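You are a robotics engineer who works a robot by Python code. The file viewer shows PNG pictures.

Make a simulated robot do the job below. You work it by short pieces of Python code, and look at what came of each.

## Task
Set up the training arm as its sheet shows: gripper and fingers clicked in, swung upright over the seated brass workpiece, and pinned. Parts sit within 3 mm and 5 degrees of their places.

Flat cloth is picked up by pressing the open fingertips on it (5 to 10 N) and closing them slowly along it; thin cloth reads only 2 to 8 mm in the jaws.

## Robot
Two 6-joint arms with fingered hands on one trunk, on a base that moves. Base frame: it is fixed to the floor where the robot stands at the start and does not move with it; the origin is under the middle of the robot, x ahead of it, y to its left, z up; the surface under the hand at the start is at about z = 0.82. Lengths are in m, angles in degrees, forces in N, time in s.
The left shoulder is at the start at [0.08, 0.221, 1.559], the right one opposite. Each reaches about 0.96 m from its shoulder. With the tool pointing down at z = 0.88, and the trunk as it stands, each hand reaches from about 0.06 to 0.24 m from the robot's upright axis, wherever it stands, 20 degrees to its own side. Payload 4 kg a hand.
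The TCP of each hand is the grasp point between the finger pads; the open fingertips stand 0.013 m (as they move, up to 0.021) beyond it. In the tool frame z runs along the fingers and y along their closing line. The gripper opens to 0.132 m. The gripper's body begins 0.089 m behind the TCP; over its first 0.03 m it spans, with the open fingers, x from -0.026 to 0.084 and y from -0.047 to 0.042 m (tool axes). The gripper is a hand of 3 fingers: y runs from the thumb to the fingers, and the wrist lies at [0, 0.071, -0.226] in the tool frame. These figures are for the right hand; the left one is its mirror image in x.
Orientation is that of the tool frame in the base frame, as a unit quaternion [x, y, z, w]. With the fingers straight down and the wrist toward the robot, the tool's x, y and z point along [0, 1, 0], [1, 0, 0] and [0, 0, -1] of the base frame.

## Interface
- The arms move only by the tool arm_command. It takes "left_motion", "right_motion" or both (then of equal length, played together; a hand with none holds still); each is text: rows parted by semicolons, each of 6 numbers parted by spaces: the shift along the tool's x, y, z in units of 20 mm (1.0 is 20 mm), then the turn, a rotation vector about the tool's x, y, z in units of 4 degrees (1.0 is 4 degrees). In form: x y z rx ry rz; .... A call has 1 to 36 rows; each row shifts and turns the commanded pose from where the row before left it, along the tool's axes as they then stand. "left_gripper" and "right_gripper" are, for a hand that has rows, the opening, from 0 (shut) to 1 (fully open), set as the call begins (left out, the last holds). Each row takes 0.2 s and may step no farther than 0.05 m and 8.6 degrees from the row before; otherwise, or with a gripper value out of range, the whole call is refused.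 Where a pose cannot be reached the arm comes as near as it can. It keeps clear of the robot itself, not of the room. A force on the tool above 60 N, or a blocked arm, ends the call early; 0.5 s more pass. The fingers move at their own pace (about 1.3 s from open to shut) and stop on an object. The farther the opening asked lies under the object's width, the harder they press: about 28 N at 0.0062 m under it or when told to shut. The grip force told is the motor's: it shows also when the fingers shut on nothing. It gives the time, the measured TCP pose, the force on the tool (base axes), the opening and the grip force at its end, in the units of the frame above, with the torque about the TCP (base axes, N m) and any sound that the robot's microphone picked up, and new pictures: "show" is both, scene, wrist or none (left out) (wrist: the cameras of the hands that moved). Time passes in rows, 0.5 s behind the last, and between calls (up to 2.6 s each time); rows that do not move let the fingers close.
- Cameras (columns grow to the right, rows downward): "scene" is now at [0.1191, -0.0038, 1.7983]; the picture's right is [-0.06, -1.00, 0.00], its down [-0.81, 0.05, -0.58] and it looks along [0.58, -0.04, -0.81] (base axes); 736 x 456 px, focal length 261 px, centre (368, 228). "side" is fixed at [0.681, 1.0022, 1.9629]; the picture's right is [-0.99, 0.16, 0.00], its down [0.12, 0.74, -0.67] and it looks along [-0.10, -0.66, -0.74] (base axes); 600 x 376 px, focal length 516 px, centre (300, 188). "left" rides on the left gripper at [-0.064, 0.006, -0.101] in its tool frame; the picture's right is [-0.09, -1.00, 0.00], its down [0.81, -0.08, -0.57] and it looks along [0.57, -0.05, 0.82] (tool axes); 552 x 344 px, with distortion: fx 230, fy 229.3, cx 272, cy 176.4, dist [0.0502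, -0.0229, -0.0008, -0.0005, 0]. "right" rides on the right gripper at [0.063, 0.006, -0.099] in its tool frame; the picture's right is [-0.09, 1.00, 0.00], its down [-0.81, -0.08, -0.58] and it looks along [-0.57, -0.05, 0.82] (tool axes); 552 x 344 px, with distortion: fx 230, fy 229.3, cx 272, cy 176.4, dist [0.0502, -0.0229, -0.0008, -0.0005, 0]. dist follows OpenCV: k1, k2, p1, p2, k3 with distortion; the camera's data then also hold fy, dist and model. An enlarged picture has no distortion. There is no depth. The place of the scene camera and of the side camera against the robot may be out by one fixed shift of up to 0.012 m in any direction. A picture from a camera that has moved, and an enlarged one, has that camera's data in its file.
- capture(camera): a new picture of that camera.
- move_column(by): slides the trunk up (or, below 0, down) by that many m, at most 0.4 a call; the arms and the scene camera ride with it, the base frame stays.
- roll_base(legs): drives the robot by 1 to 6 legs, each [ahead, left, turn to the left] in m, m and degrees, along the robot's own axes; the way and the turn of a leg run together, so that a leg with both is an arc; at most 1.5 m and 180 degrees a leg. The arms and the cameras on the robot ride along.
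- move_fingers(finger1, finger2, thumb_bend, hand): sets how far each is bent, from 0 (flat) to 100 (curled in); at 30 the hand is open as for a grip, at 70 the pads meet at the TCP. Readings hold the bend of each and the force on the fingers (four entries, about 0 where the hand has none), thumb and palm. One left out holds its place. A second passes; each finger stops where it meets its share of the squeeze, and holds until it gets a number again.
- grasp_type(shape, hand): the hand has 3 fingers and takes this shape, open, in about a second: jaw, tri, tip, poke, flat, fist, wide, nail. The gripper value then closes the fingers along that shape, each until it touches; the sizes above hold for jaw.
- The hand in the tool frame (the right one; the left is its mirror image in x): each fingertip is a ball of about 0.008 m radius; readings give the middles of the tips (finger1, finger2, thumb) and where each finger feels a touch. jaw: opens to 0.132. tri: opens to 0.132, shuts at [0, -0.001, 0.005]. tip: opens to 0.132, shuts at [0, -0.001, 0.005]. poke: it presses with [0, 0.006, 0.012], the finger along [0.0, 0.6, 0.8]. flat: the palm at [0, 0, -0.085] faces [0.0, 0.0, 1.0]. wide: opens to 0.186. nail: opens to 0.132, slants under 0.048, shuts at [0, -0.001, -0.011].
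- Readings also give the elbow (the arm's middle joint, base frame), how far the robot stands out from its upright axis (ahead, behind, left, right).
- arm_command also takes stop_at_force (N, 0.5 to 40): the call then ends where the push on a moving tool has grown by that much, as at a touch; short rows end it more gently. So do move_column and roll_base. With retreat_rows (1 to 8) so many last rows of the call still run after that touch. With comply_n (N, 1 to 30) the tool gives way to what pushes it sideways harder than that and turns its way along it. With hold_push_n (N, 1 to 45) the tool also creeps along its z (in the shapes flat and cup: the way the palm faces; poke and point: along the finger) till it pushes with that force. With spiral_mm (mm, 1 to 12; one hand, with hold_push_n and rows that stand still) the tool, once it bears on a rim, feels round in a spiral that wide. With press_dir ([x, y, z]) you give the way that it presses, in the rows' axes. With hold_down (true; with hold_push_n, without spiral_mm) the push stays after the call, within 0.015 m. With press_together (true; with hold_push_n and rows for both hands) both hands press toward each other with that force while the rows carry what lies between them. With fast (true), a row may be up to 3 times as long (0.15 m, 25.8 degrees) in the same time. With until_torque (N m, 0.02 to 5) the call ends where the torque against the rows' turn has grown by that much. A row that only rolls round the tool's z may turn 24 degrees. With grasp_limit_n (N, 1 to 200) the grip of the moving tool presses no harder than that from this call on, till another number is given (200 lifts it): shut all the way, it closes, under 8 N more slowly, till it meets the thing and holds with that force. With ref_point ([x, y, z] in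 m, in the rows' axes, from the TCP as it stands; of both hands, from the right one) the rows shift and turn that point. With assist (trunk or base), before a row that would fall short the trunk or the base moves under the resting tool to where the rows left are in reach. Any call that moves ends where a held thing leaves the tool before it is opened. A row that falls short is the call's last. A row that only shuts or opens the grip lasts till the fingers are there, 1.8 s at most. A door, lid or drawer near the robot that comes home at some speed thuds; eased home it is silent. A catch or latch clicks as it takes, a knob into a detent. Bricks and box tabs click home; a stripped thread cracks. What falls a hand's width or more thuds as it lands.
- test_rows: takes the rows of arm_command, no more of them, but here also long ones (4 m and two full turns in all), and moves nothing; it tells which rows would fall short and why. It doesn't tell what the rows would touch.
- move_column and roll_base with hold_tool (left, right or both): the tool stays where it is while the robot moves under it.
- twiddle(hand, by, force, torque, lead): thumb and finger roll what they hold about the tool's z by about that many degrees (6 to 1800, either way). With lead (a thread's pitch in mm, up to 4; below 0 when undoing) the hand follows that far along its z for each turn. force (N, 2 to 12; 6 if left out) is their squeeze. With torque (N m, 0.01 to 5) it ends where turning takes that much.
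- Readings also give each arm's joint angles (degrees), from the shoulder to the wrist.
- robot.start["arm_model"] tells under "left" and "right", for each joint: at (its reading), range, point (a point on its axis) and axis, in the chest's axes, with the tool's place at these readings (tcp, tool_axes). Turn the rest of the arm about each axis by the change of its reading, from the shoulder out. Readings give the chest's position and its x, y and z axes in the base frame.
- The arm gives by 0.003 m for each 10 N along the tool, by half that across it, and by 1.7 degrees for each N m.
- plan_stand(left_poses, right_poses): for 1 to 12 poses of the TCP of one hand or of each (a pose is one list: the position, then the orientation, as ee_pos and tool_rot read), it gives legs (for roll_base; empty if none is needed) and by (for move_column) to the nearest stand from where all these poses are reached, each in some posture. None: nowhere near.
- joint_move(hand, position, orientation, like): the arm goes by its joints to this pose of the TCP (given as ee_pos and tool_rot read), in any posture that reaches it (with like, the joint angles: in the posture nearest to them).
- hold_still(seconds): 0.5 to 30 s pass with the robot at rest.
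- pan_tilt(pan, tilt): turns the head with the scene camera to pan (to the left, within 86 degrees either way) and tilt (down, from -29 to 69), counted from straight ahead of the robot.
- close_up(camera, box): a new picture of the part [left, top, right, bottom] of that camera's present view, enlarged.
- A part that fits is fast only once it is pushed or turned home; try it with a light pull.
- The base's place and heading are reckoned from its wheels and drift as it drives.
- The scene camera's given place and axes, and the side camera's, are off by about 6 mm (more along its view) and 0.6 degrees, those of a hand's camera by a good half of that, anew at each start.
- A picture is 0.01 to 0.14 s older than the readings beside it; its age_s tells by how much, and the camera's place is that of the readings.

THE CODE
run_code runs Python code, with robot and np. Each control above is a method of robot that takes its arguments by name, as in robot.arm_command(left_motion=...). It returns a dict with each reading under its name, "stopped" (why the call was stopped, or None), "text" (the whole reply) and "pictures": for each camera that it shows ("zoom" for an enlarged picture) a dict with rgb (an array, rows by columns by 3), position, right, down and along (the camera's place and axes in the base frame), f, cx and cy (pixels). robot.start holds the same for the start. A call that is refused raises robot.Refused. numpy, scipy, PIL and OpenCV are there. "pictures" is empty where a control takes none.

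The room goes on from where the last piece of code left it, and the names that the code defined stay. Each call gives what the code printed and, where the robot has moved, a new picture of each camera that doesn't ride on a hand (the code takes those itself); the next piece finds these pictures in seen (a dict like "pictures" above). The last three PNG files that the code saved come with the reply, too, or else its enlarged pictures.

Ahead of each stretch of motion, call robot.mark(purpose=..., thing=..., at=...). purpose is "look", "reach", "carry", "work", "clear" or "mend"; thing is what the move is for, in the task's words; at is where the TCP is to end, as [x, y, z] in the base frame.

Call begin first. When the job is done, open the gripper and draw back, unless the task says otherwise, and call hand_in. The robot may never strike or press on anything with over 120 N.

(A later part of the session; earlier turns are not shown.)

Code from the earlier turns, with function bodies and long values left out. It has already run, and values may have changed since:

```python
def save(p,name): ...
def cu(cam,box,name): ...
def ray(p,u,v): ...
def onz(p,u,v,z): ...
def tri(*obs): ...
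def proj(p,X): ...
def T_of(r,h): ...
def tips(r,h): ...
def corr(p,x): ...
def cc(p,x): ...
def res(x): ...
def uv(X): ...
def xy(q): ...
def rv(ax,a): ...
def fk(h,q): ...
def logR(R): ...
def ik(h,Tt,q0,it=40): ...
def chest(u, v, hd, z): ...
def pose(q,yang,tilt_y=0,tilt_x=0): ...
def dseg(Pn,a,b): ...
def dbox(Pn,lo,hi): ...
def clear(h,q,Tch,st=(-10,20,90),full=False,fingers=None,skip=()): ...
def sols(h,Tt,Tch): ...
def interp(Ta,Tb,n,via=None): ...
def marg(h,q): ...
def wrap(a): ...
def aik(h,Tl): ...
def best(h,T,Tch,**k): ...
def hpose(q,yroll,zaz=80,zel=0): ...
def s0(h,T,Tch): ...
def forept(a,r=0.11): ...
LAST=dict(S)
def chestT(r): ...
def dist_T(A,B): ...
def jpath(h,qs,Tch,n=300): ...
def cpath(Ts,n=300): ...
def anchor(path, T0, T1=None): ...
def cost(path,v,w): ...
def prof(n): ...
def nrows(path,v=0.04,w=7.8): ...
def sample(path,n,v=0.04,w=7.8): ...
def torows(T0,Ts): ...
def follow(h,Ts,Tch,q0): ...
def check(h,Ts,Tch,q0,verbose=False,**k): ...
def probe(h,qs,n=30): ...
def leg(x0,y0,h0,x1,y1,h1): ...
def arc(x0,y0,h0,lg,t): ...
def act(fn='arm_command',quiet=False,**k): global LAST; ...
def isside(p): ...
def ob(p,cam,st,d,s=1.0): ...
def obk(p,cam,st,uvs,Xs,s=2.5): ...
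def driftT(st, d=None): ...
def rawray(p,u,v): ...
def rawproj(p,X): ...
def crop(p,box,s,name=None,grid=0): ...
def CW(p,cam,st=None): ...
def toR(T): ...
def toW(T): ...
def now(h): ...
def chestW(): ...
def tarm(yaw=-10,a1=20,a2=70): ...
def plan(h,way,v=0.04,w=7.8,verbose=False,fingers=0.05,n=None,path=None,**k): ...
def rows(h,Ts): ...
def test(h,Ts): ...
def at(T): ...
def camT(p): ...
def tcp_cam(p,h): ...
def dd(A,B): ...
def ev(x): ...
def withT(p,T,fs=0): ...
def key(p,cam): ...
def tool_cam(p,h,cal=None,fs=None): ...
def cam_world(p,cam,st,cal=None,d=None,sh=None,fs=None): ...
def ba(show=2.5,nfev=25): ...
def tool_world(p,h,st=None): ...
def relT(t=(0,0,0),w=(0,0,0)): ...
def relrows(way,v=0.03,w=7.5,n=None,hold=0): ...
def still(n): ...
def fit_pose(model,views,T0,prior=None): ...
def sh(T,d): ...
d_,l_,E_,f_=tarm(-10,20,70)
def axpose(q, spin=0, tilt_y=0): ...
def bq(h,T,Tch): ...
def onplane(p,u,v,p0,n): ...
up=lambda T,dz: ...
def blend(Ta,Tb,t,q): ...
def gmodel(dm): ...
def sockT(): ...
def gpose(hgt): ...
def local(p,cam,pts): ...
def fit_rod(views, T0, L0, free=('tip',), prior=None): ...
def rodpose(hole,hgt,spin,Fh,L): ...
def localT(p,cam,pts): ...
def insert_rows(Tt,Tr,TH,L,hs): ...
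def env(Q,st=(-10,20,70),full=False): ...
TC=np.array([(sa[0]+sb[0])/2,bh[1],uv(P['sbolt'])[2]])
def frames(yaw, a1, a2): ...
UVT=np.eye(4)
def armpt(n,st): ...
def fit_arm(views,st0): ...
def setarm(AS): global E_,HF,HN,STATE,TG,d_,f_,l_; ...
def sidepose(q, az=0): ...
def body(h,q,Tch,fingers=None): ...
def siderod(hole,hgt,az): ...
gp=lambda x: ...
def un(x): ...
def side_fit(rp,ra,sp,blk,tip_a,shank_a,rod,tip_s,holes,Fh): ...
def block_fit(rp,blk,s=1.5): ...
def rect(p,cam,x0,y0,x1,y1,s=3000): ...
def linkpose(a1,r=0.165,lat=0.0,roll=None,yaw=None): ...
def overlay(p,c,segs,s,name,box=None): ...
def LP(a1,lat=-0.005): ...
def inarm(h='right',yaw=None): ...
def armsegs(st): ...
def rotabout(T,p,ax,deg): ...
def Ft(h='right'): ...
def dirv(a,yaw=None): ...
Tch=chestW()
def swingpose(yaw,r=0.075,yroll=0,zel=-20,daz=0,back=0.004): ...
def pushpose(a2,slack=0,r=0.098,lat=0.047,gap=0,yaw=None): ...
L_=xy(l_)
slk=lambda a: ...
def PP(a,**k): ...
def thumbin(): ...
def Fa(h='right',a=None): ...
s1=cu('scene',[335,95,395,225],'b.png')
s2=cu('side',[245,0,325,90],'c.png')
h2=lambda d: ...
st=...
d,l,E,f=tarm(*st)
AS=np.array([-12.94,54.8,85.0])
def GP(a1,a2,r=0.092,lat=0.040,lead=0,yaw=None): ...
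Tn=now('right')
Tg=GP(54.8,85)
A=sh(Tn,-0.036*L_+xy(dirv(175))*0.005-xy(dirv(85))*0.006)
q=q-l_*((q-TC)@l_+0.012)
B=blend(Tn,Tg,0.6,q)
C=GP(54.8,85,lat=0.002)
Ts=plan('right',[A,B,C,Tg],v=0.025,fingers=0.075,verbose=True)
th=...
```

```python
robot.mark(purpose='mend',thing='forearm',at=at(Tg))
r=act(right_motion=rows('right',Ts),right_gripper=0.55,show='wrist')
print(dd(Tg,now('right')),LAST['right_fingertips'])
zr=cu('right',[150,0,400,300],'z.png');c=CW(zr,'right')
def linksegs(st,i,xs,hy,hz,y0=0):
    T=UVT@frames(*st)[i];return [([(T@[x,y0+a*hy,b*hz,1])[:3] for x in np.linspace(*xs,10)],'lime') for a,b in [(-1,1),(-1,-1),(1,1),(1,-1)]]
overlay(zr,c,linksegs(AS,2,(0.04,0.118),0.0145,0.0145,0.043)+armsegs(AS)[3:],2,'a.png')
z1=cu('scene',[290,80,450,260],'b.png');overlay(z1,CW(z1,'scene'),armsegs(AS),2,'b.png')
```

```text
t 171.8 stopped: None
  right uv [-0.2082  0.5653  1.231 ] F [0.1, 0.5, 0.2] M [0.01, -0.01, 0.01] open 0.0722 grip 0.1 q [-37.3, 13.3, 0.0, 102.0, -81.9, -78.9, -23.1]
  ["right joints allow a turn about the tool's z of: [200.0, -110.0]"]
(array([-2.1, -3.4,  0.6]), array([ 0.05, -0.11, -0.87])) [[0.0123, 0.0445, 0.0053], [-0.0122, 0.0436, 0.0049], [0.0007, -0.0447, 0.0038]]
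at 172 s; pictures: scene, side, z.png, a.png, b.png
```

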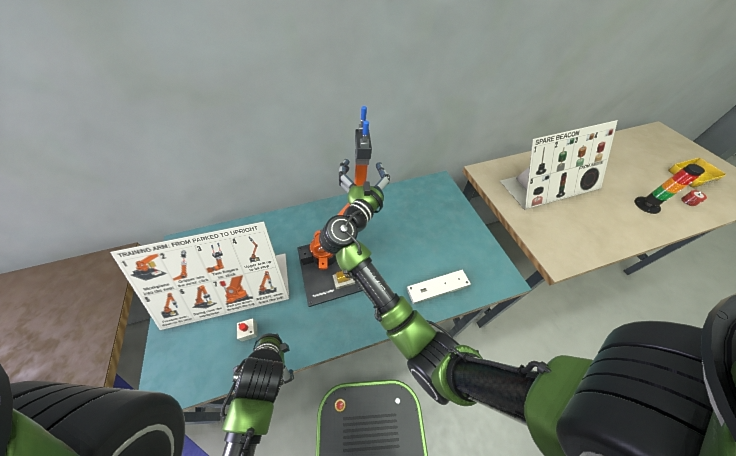

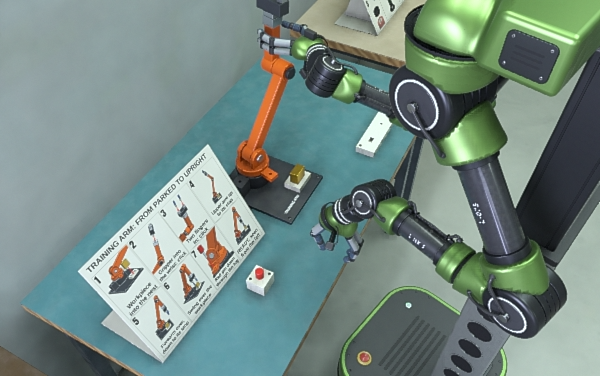

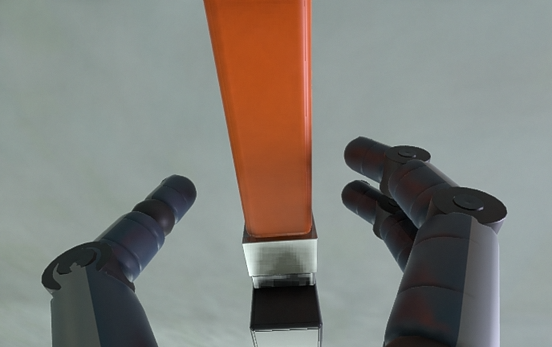

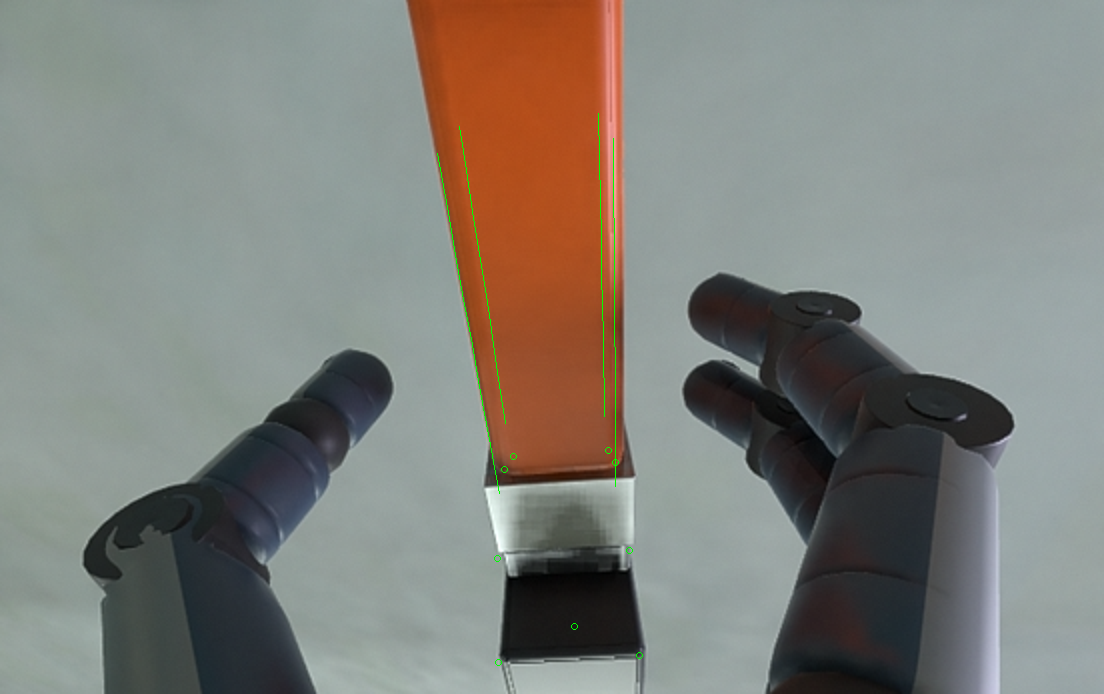

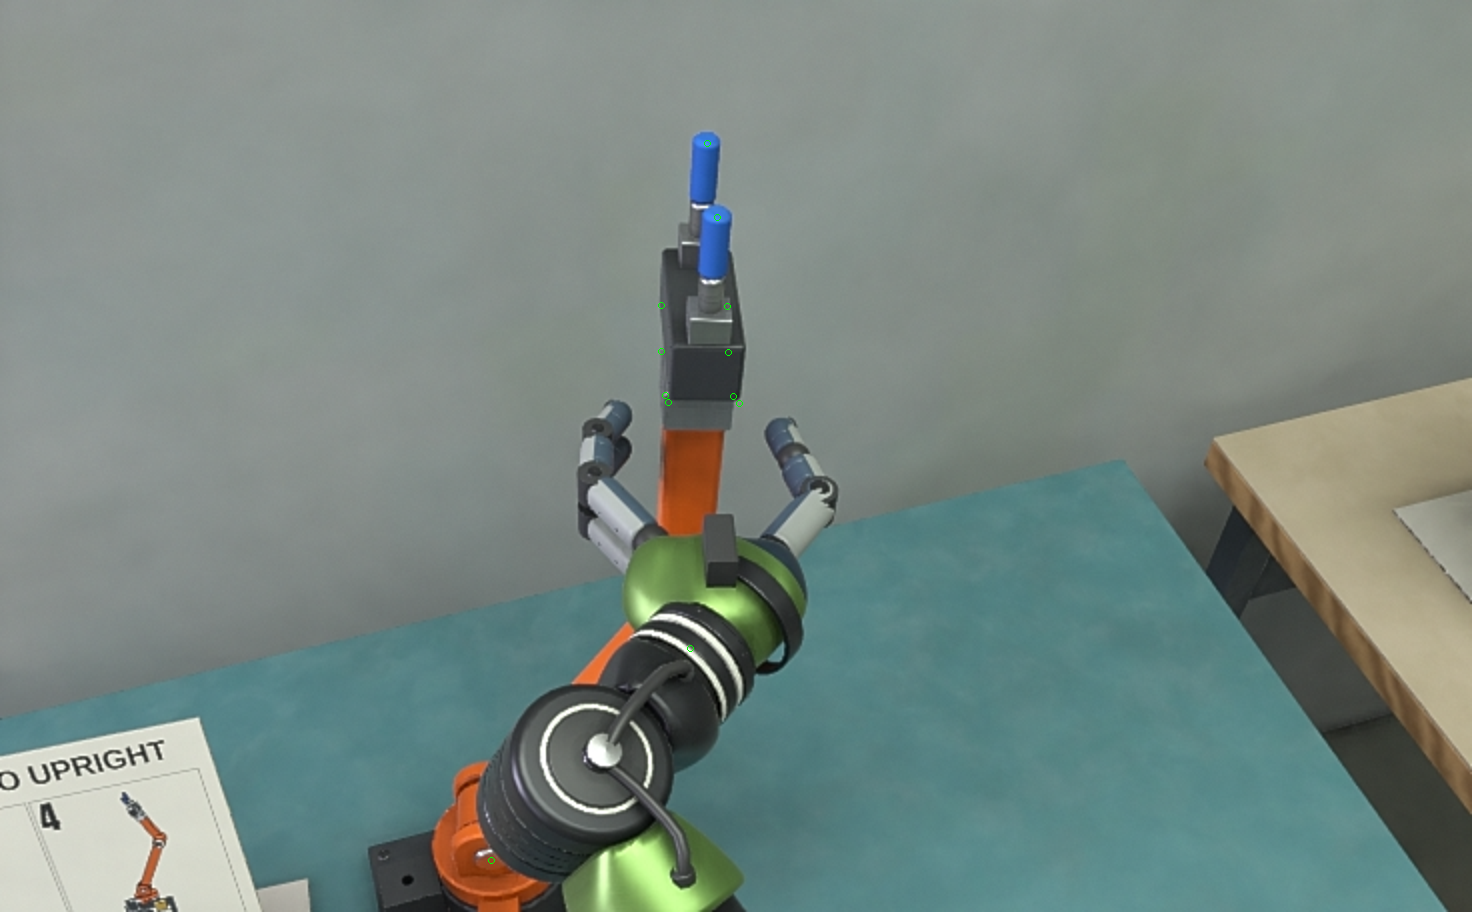

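```python
Tn=now('right');Tg=GP(54.8,85,r=0.089)@relT((0,0.001,0))
r=act(right_motion=torows(Tn,[blend(Tn,Tg,0.6,uv(Tn[:3,3])*0.4+uv(Tg[:3,3])*0.6),Tg,Tg,Tg,Tg]),right_gripper=0.0,show='wrist')
crop(r['pictures']['right'],(0,0,552,344),2,'a.png')
print(dd(Tg,now('right')),Ft(),LAST['right_fingertips'],LAST['right_finger forces'],LAST.get('right_touch'))
```

```text
t 173.5 stopped: None
  right uv [-0.2132  0.5647  1.2261] F [-0.9, -0.9, 0.1] M [0.0, 0.01, -0.02] open 0.0318 grip 0.2 q [-37.9, 13.6, 0.0, 101.1, -81.6, -79.6, -21.7]
  ["right joints allow a turn about the tool's z of: [200.0, -120.0]"]
(array([ 0.2, -0. , -1. ]), array([ 0.04, -0.23,  0.07])) [-0.2 -1.3  0.1] [[0.0114, 0.0238, 0.0057], [-0.012, 0.0235, 0.005], [0.0002, -0.0245, 0.0033]] [0.1, 0.0, 0.0, 0.1, 1.1, 0.0] [None, None, [0.0004, -0.0174, 0.0036]]
at 174 s; pictures: scene, side, a.png
```

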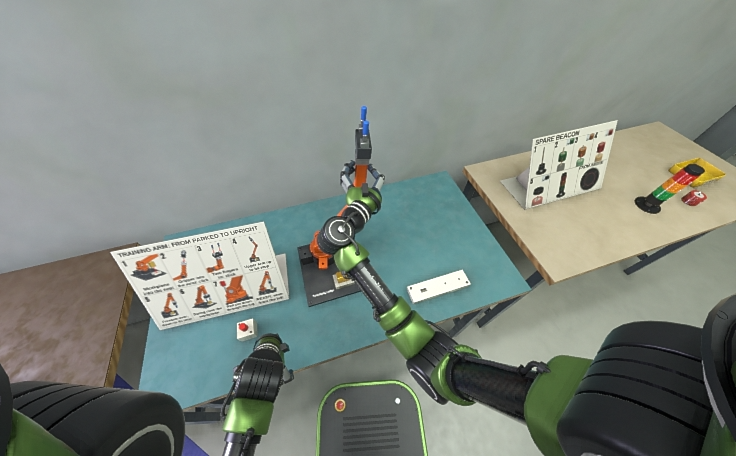

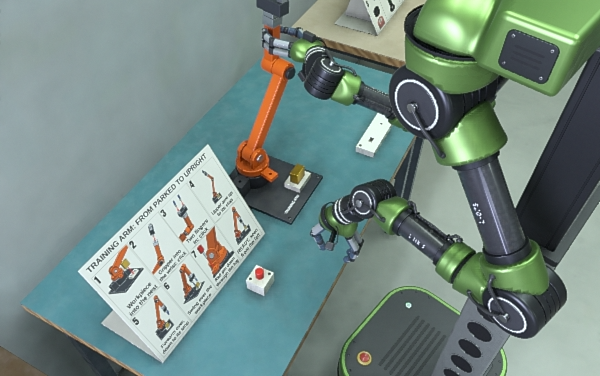

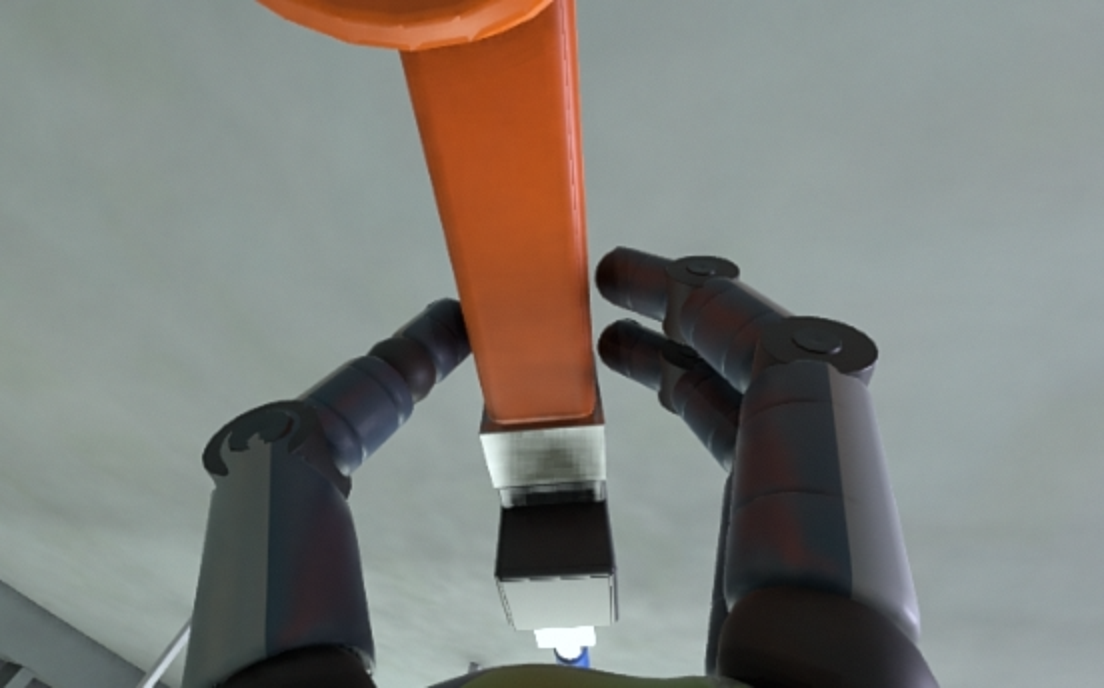

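```python
robot.mark(purpose='work',thing='forearm',at=at(GP(60,-65,r=0.089)))
def GQ(a1,a2,lead,r=0.089): return GP(a1,a2,r=r,lead=lead)@relT((0,0.001,0))
aa=np.linspace(85,30,56)
path=[GQ(54.8,a,7*min(1,(85-a)/4)) for a in aa]
Ts=[Tg]+sample(path,12,0.04,7.8)
check('right',Ts,chestW(),LAST['right_joint angles'],fingers=0.035,st=(AS[0],54.8,30),full=False,skip=('fore',))
r=act(right_motion=torows(Tg,Ts),stop_at_force=25,show='wrist')
crop(r['pictures']['right'],(0,0,552,344),2,'a.png')
def Mt(h='right'): return np.round(T_of(LAST,h)[:3,:3].T@np.array(LAST[h+'_ft_torque']),2)
print(dd(Ts[-1],now('right')),Ft(),Mt(),LAST['right_fingertips'],LAST['right_finger forces'],LAST.get('right_touch'))
z1=cu('scene',[300,100,460,290],'b.png');z2=cu('side',[210,0,390,220],'c.png')
st=(AS[0],54.8,31)
overlay(z1,CW(z1,'scene'),armsegs(st),2,'b.png');overlay(z2,CW(z2,'side'),armsegs(st),2,'c.png')
```

```text
right 13 rows; joint margin 33.1 clear (0.017, 'cam', 'hub')
t 178.1 stopped: None
  right uv [-0.1421  0.5526  1.1833] F [-2.4, -3.3, -0.2] M [-0.38, 0.41, 0.0] open 0.0291 grip 28.2 q [-24.7, 6.2, 0.0, 113.4, -34.5, -76.6, 7.6]
  ["right joints allow a turn about the tool's z of: [170.0, -160.0]"]
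(array([-1.3, -1.1,  1.5]), array([-0.21, -0.44, -0.61])) [-3.6 -1.8  0.9] [-0.01 -0.   -0.56] [[0.0118, 0.0186, 0.0039], [-0.012, 0.0221, 0.0049], [0.0001, -0.022, 0.0039]] [11.7, 16.3, 0.0, 0.0, 31.4, 0.0] [[0.011, 0.0135, 0.0041], [-0.0114, 0.0177, 0.0052], [0.0005, -0.0178, 0.0032]]
at 178 s; pictures: scene, side, a.png, b.png, c.png
```

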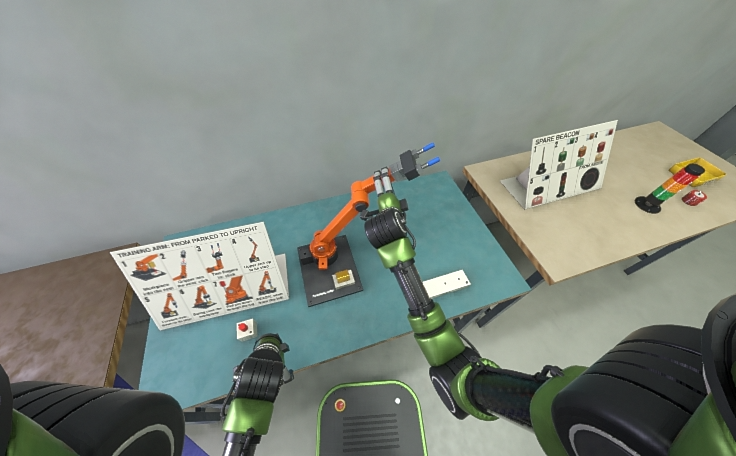

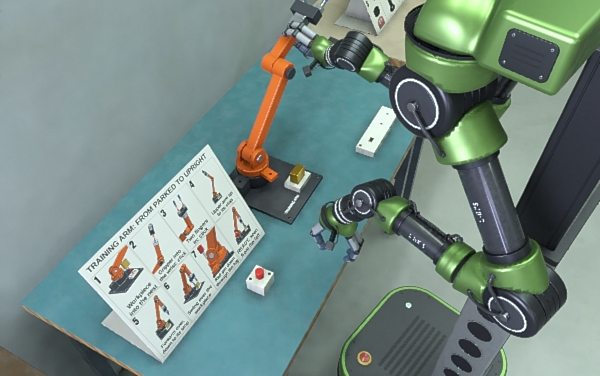

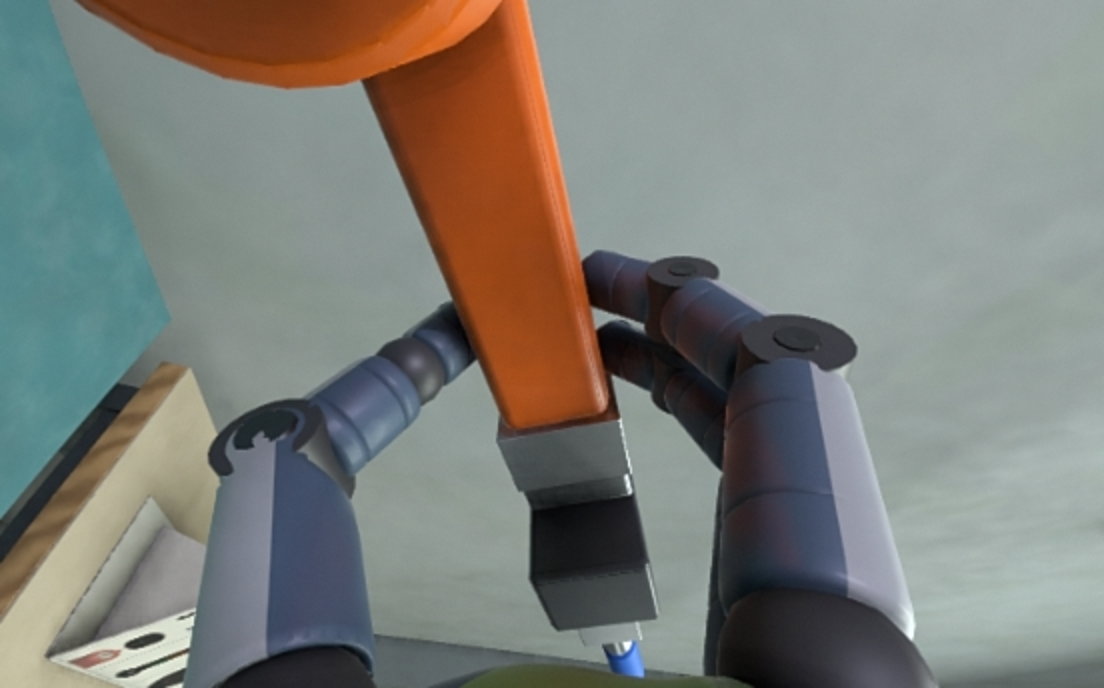

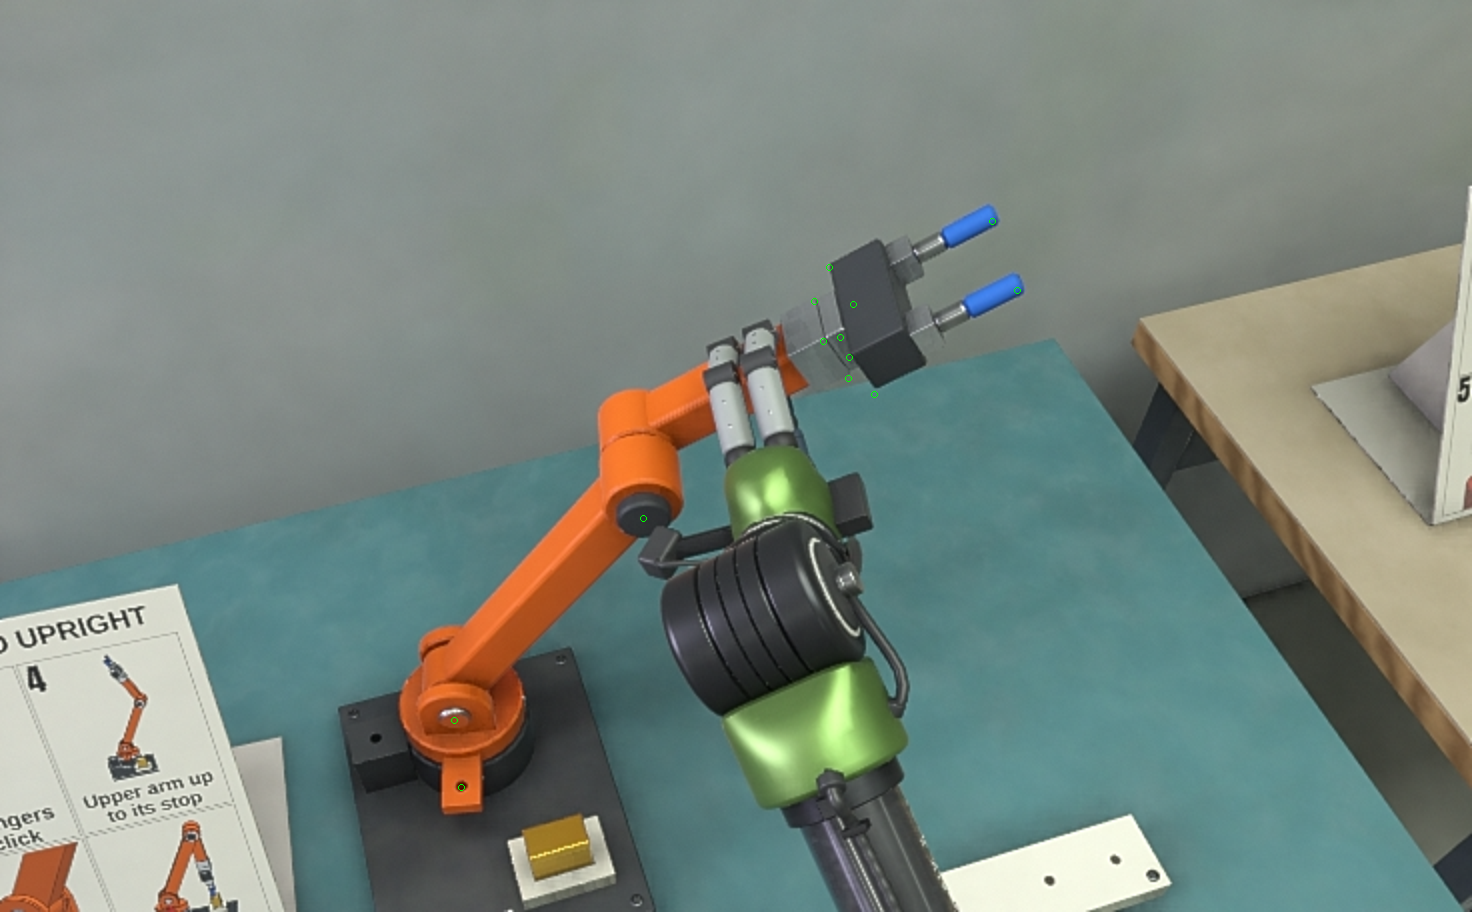

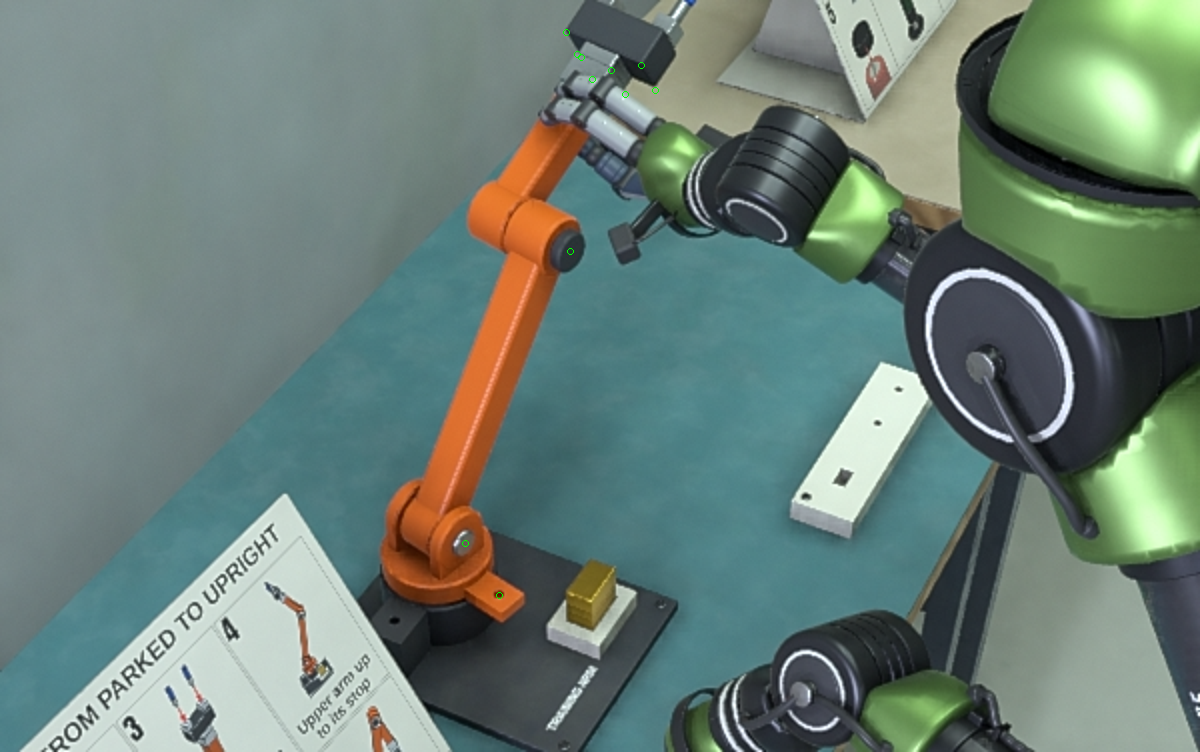

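```python
C0=Ts[-1]
sm=lambda x:(lambda t:t*t*(3-2*t))(np.clip(x,0,1))
aa=np.linspace(30,-35,66)
path=[GQ(54.8+5.2*sm((22-a)/42),a,7-2*sm((22-a)/42),r=0.089-0.013*sm((18-a)/50)) for a in aa]
Ts=sample(path,14,0.04,7.8)
check('right',Ts,chestW(),LAST['right_joint angles'],fingers=0.035,st=(AS[0],60,-35),full=False,skip=('fore',))
r=act(right_motion=torows(C0,Ts),stop_at_force=32,show='wrist')
crop(r['pictures']['right'],(0,0,552,344),2,'a.png')
print(dd(Ts[-1],now('right')),Ft(),Mt(),LAST['right_fingertips'],LAST['right_finger forces'],LAST.get('right_touch'))
z1=cu('scene',[290,140,450,290],'b.png');z2=cu('side',[210,20,390,220],'c.png')
st=(AS[0],60,-34)
overlay(z1,CW(z1,'scene'),armsegs(st),2,'b.png');overlay(z2,CW(z2,'side'),armsegs(st),2,'c.png')
```

```text
right 14 rows; joint margin 34.0 clear (0.015, 'cam', 'hub')
t 182.6 stopped: None
  right uv [-0.1665  0.5582  1.1008] F [-11.9, -13.1, -3.9] M [-0.09, 0.1, -0.09] open 0.0295 grip 28.0 q [-18.6, 0.2, 0.0, 105.0, 11.8, -45.8, 34.5]
  ["right joints allow a turn about the tool's z of: [100.0, -230.0]"]
(array([-10.8,   0.2,   2. ]), array([-0.35, -0.84,  0.09])) [-16.    8.3   2.1] [-0.06 -0.07 -0.13] [[0.0108, 0.0214, 0.005], [-0.0124, 0.0244, 0.0049], [0.0004, -0.0206, 0.0026]] [13.1, 14.5, 0.1, 0.0, 26.6, 0.0] [[0.0108, 0.0163, 0.0047], [-0.0121, 0.0191, 0.0045], [0.0011, -0.0156, 0.003]]
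at 183 s; pictures: scene, side, a.png, b.png, c.png
```

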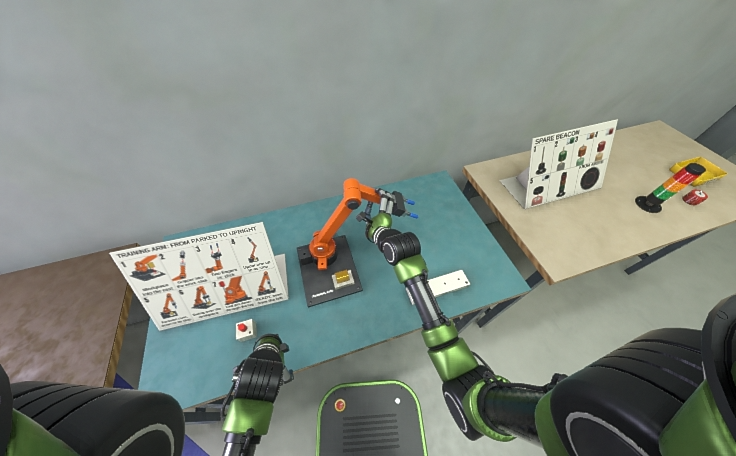

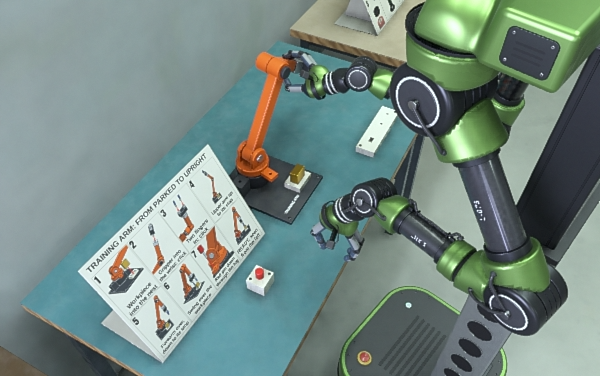

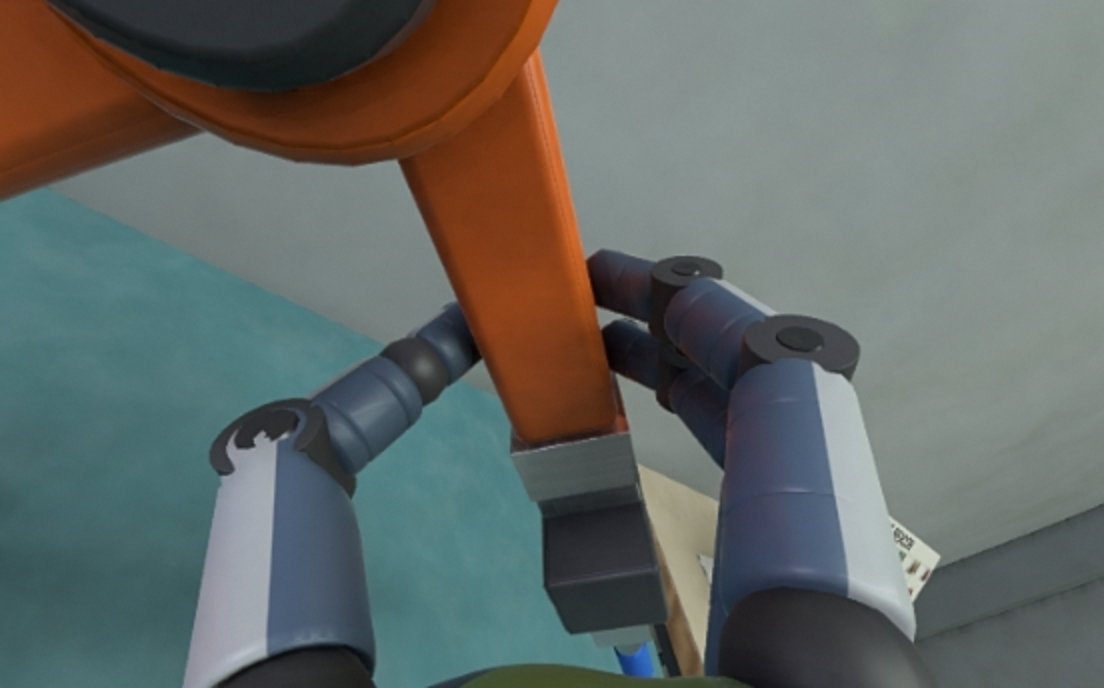

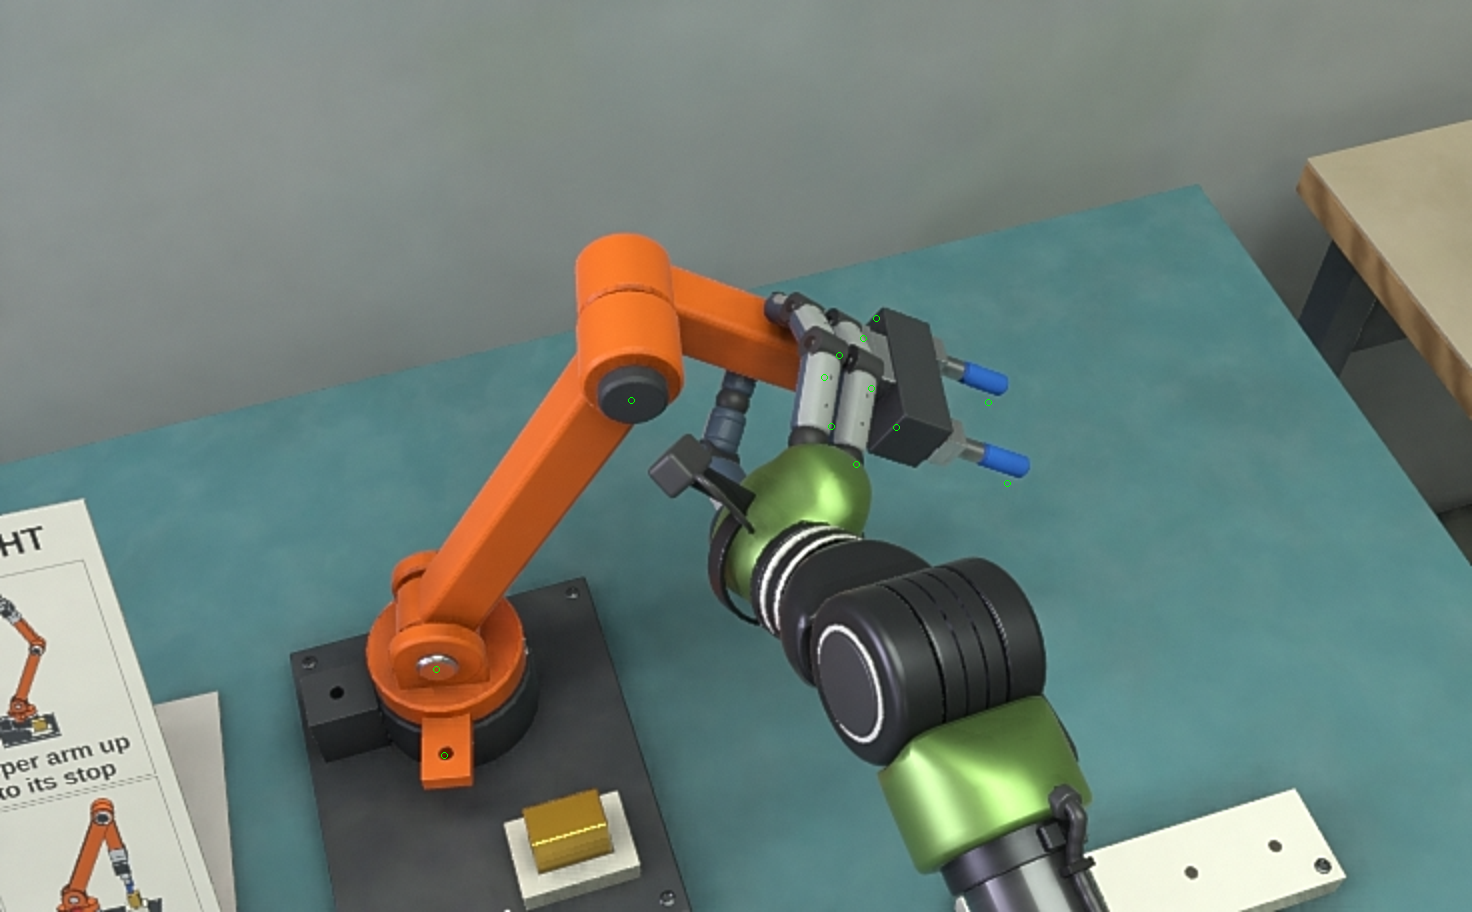

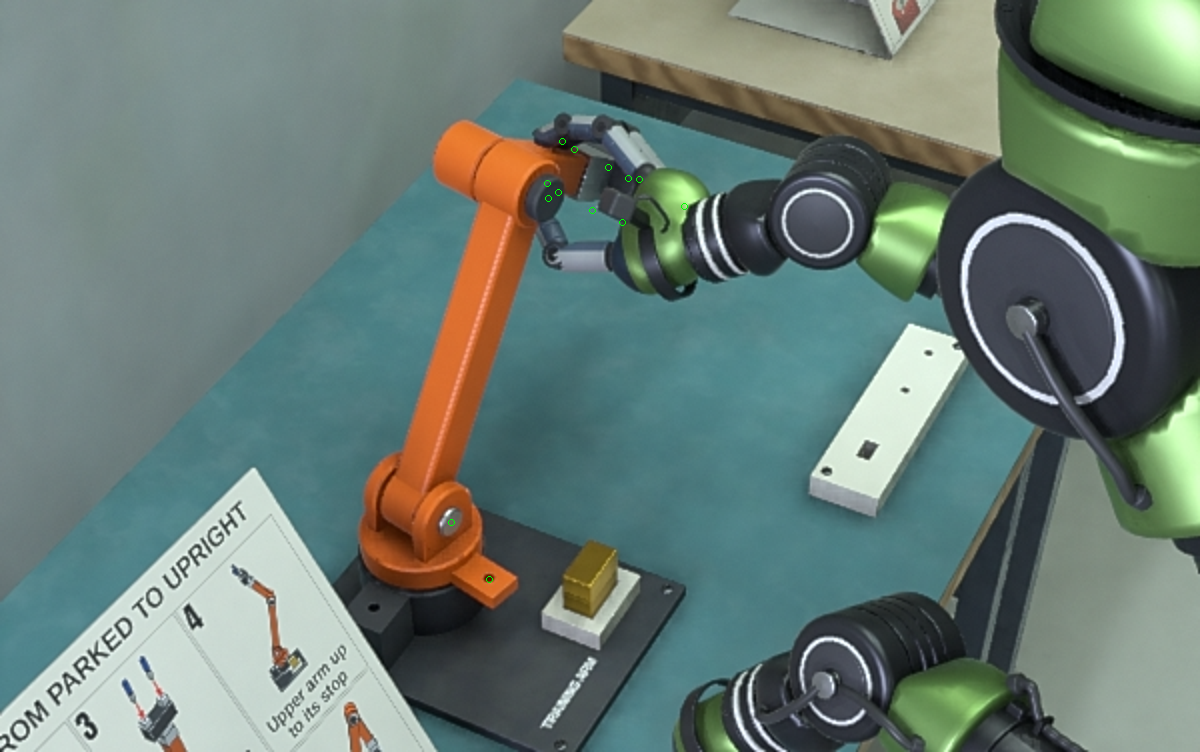

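```python
C0=Ts[-1]
aa=np.linspace(-35,-61,53)
path=[GQ(60,a,5,r=0.076-0.003*sm((-35-a)/6)+0.011*sm((-48-a)/13)) for a in aa]
Ts=sample(path,8,0.04,7.8)
r=act(right_motion=torows(C0,Ts),stop_at_force=30,show='wrist')
crop(r['pictures']['right'],(0,0,552,344),2,'a.png')
print(dd(Ts[-1],now('right')),Ft(),Mt(),LAST['right_fingertips'],LAST['right_finger forces'],LAST.get('right_touch'))
z1=cu('scene',[290,160,430,290],'b.png');z2=cu('side',[210,20,390,220],'c.png')
st=(AS[0],60,-58)
overlay(z1,CW(z1,'scene'),armsegs(st),2,'b.png');overlay(z2,CW(z2,'side'),armsegs(st),2,'c.png')
```

```text
t 185.0 stopped: None
  right uv [-0.1929  0.5626  1.0758] F [-1.5, -4.4, 0.4] M [-0.13, 0.18, -0.03] open 0.0292 grip 28.5 q [-19.2, -0.2, 0.0, 96.8, 40.0, -28.5, 29.7]
  ["right joints allow a turn about the tool's z of: [60.0, -250.0]"]
(array([-2.2,  2. ,  1. ]), array([-0.45, -0.24,  0.07])) [-1.3  3.9  2.3] [-0.02 -0.03 -0.22] [[0.0108, 0.0214, 0.005], [-0.011, 0.024, 0.0057], [0.0004, -0.0206, 0.0026]] [13.0, 15.4, 0.0, 0.0, 25.9, 0.1] [[0.0115, 0.0155, 0.0054], [-0.0117, 0.0201, 0.0058], [0.0009, -0.0143, 0.0031]]
at 185 s; pictures: scene, side, a.png, b.png, c.png
```

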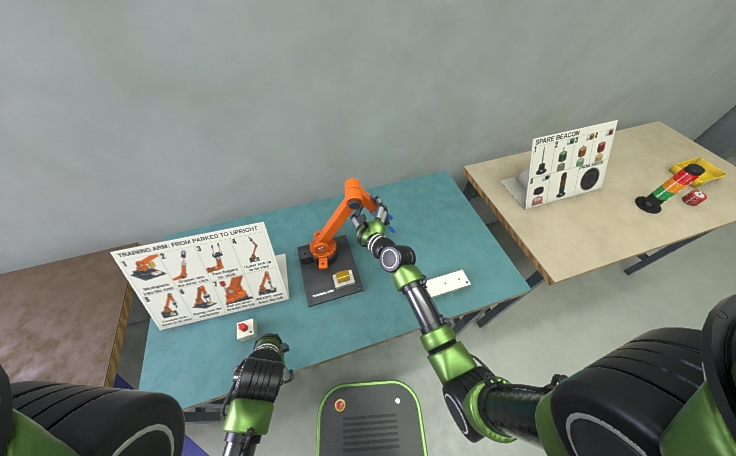

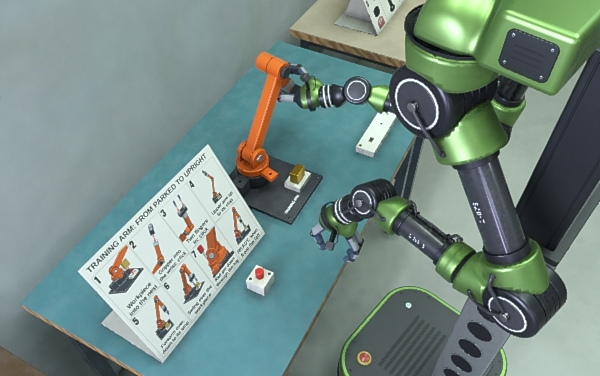

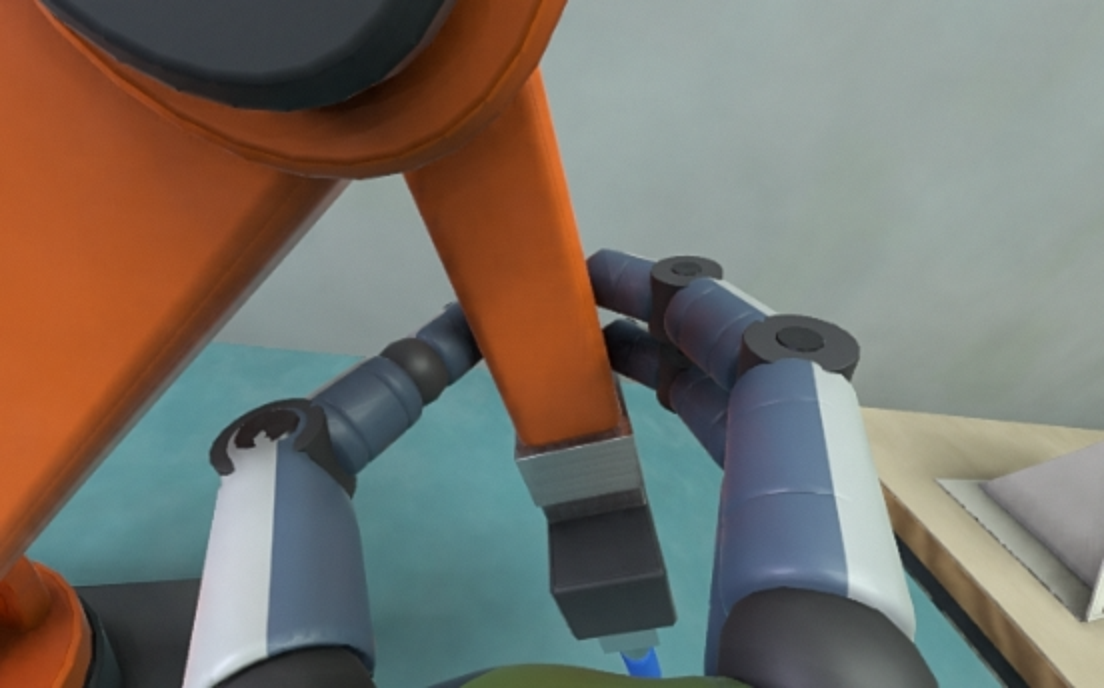

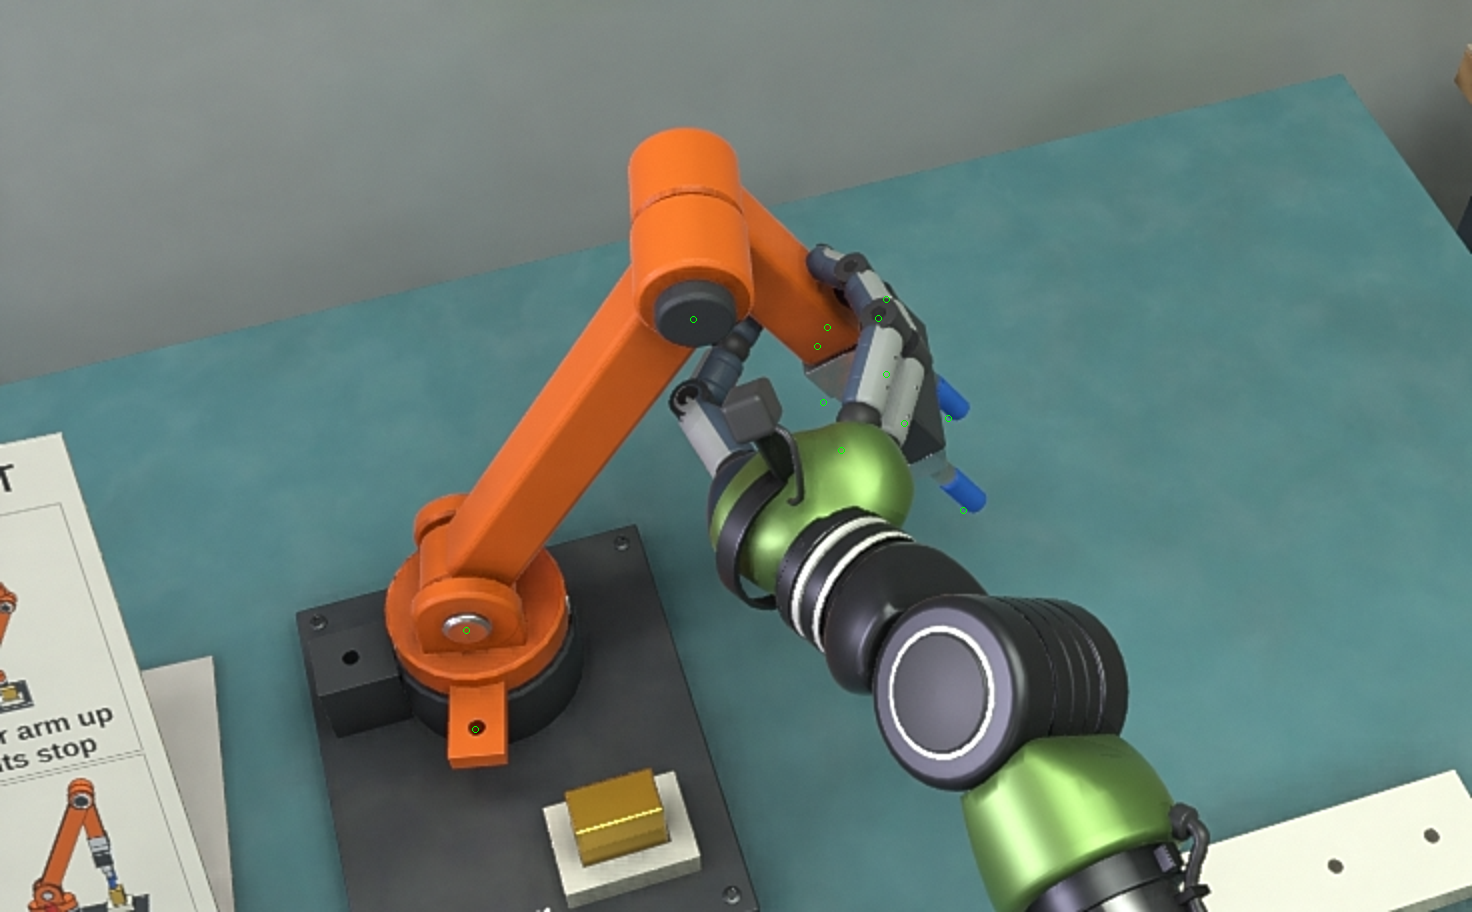

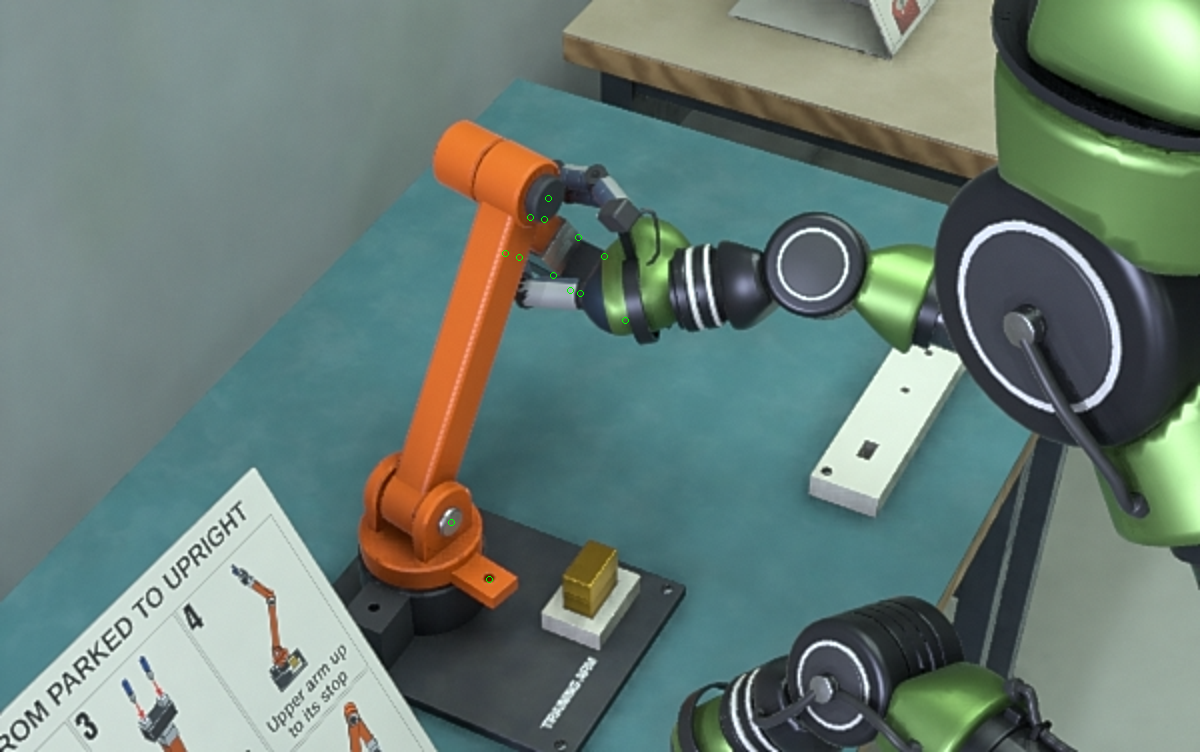

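```python
st=fit_arm([(CW(z1,'scene'),h2({'ecap':(695,317),'tF':(961,410),'tN':(978,503),'lughole':(476,728)})),(CW(z2,'side'),h2({'ecap':(548,199),'lughole':(489,579)}))],np.array([AS[0],60,-55]))
print(st)
Tn=now('right');Ti=np.linalg.inv(Tn)
def intool(cam,px,x=0):
    o=cam['position'];dv=ray(cam,np.array(px)/2-0.25)
    dv=dv[1] if isinstance(dv,tuple) else dv
    o=(Ti@np.r_[o,1])[:3];dv=Ti[:3,:3]@dv;return np.round(o+dv*(x-o[0])/dv[0],4)
c1=CW(z1,'scene')
print('thumb knuckle',intool(c1,(688,398),0.009),'thumb dist',intool(c1,(738,345),0.005))
print('f knuckle',intool(c1,(878,313),0.021),'f dist',intool(c1,(852,266),0.02),'f base',intool(c1,(860,415),0.012),'tip',intool(c1,(822,260),0.012))
print('cam',[intool(c1,p,0.084) for p in [(722,392),(768,378),(781,418),(736,433)]])
z3=cu('side',[290,160,410,280],'a.png');z4=cu('scene',[220,320,320,420],'b.png')
```

```text
res [-0.   0.7  0.3  0.2 -0.4 -0.4 -0.   0.7 -0.1 -0.6  0.2 -0.1]
[-12.593   59.8796 -56.0762]
Traceback (most recent call last):
  File "code154", line 9, in <module>
    print('thumb knuckle',intool(c1,(688,398),0.009),'thumb dist',intool(c1,(738,345),0.005))
                          ~~~~~~^^^^^^^^^^^^^^^^^^^^
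  File "code154", line 5, in intool
    o=cam['position'];dv=ray(cam,np.array(px)/2-0.25)
                         ~~~^^^^^^^^^^^^^^^^^^^^^^^^^
TypeError: ray() missing 1 required positional argument: 'v'
at 185 s; pictures: none, as the robot has not moved
```

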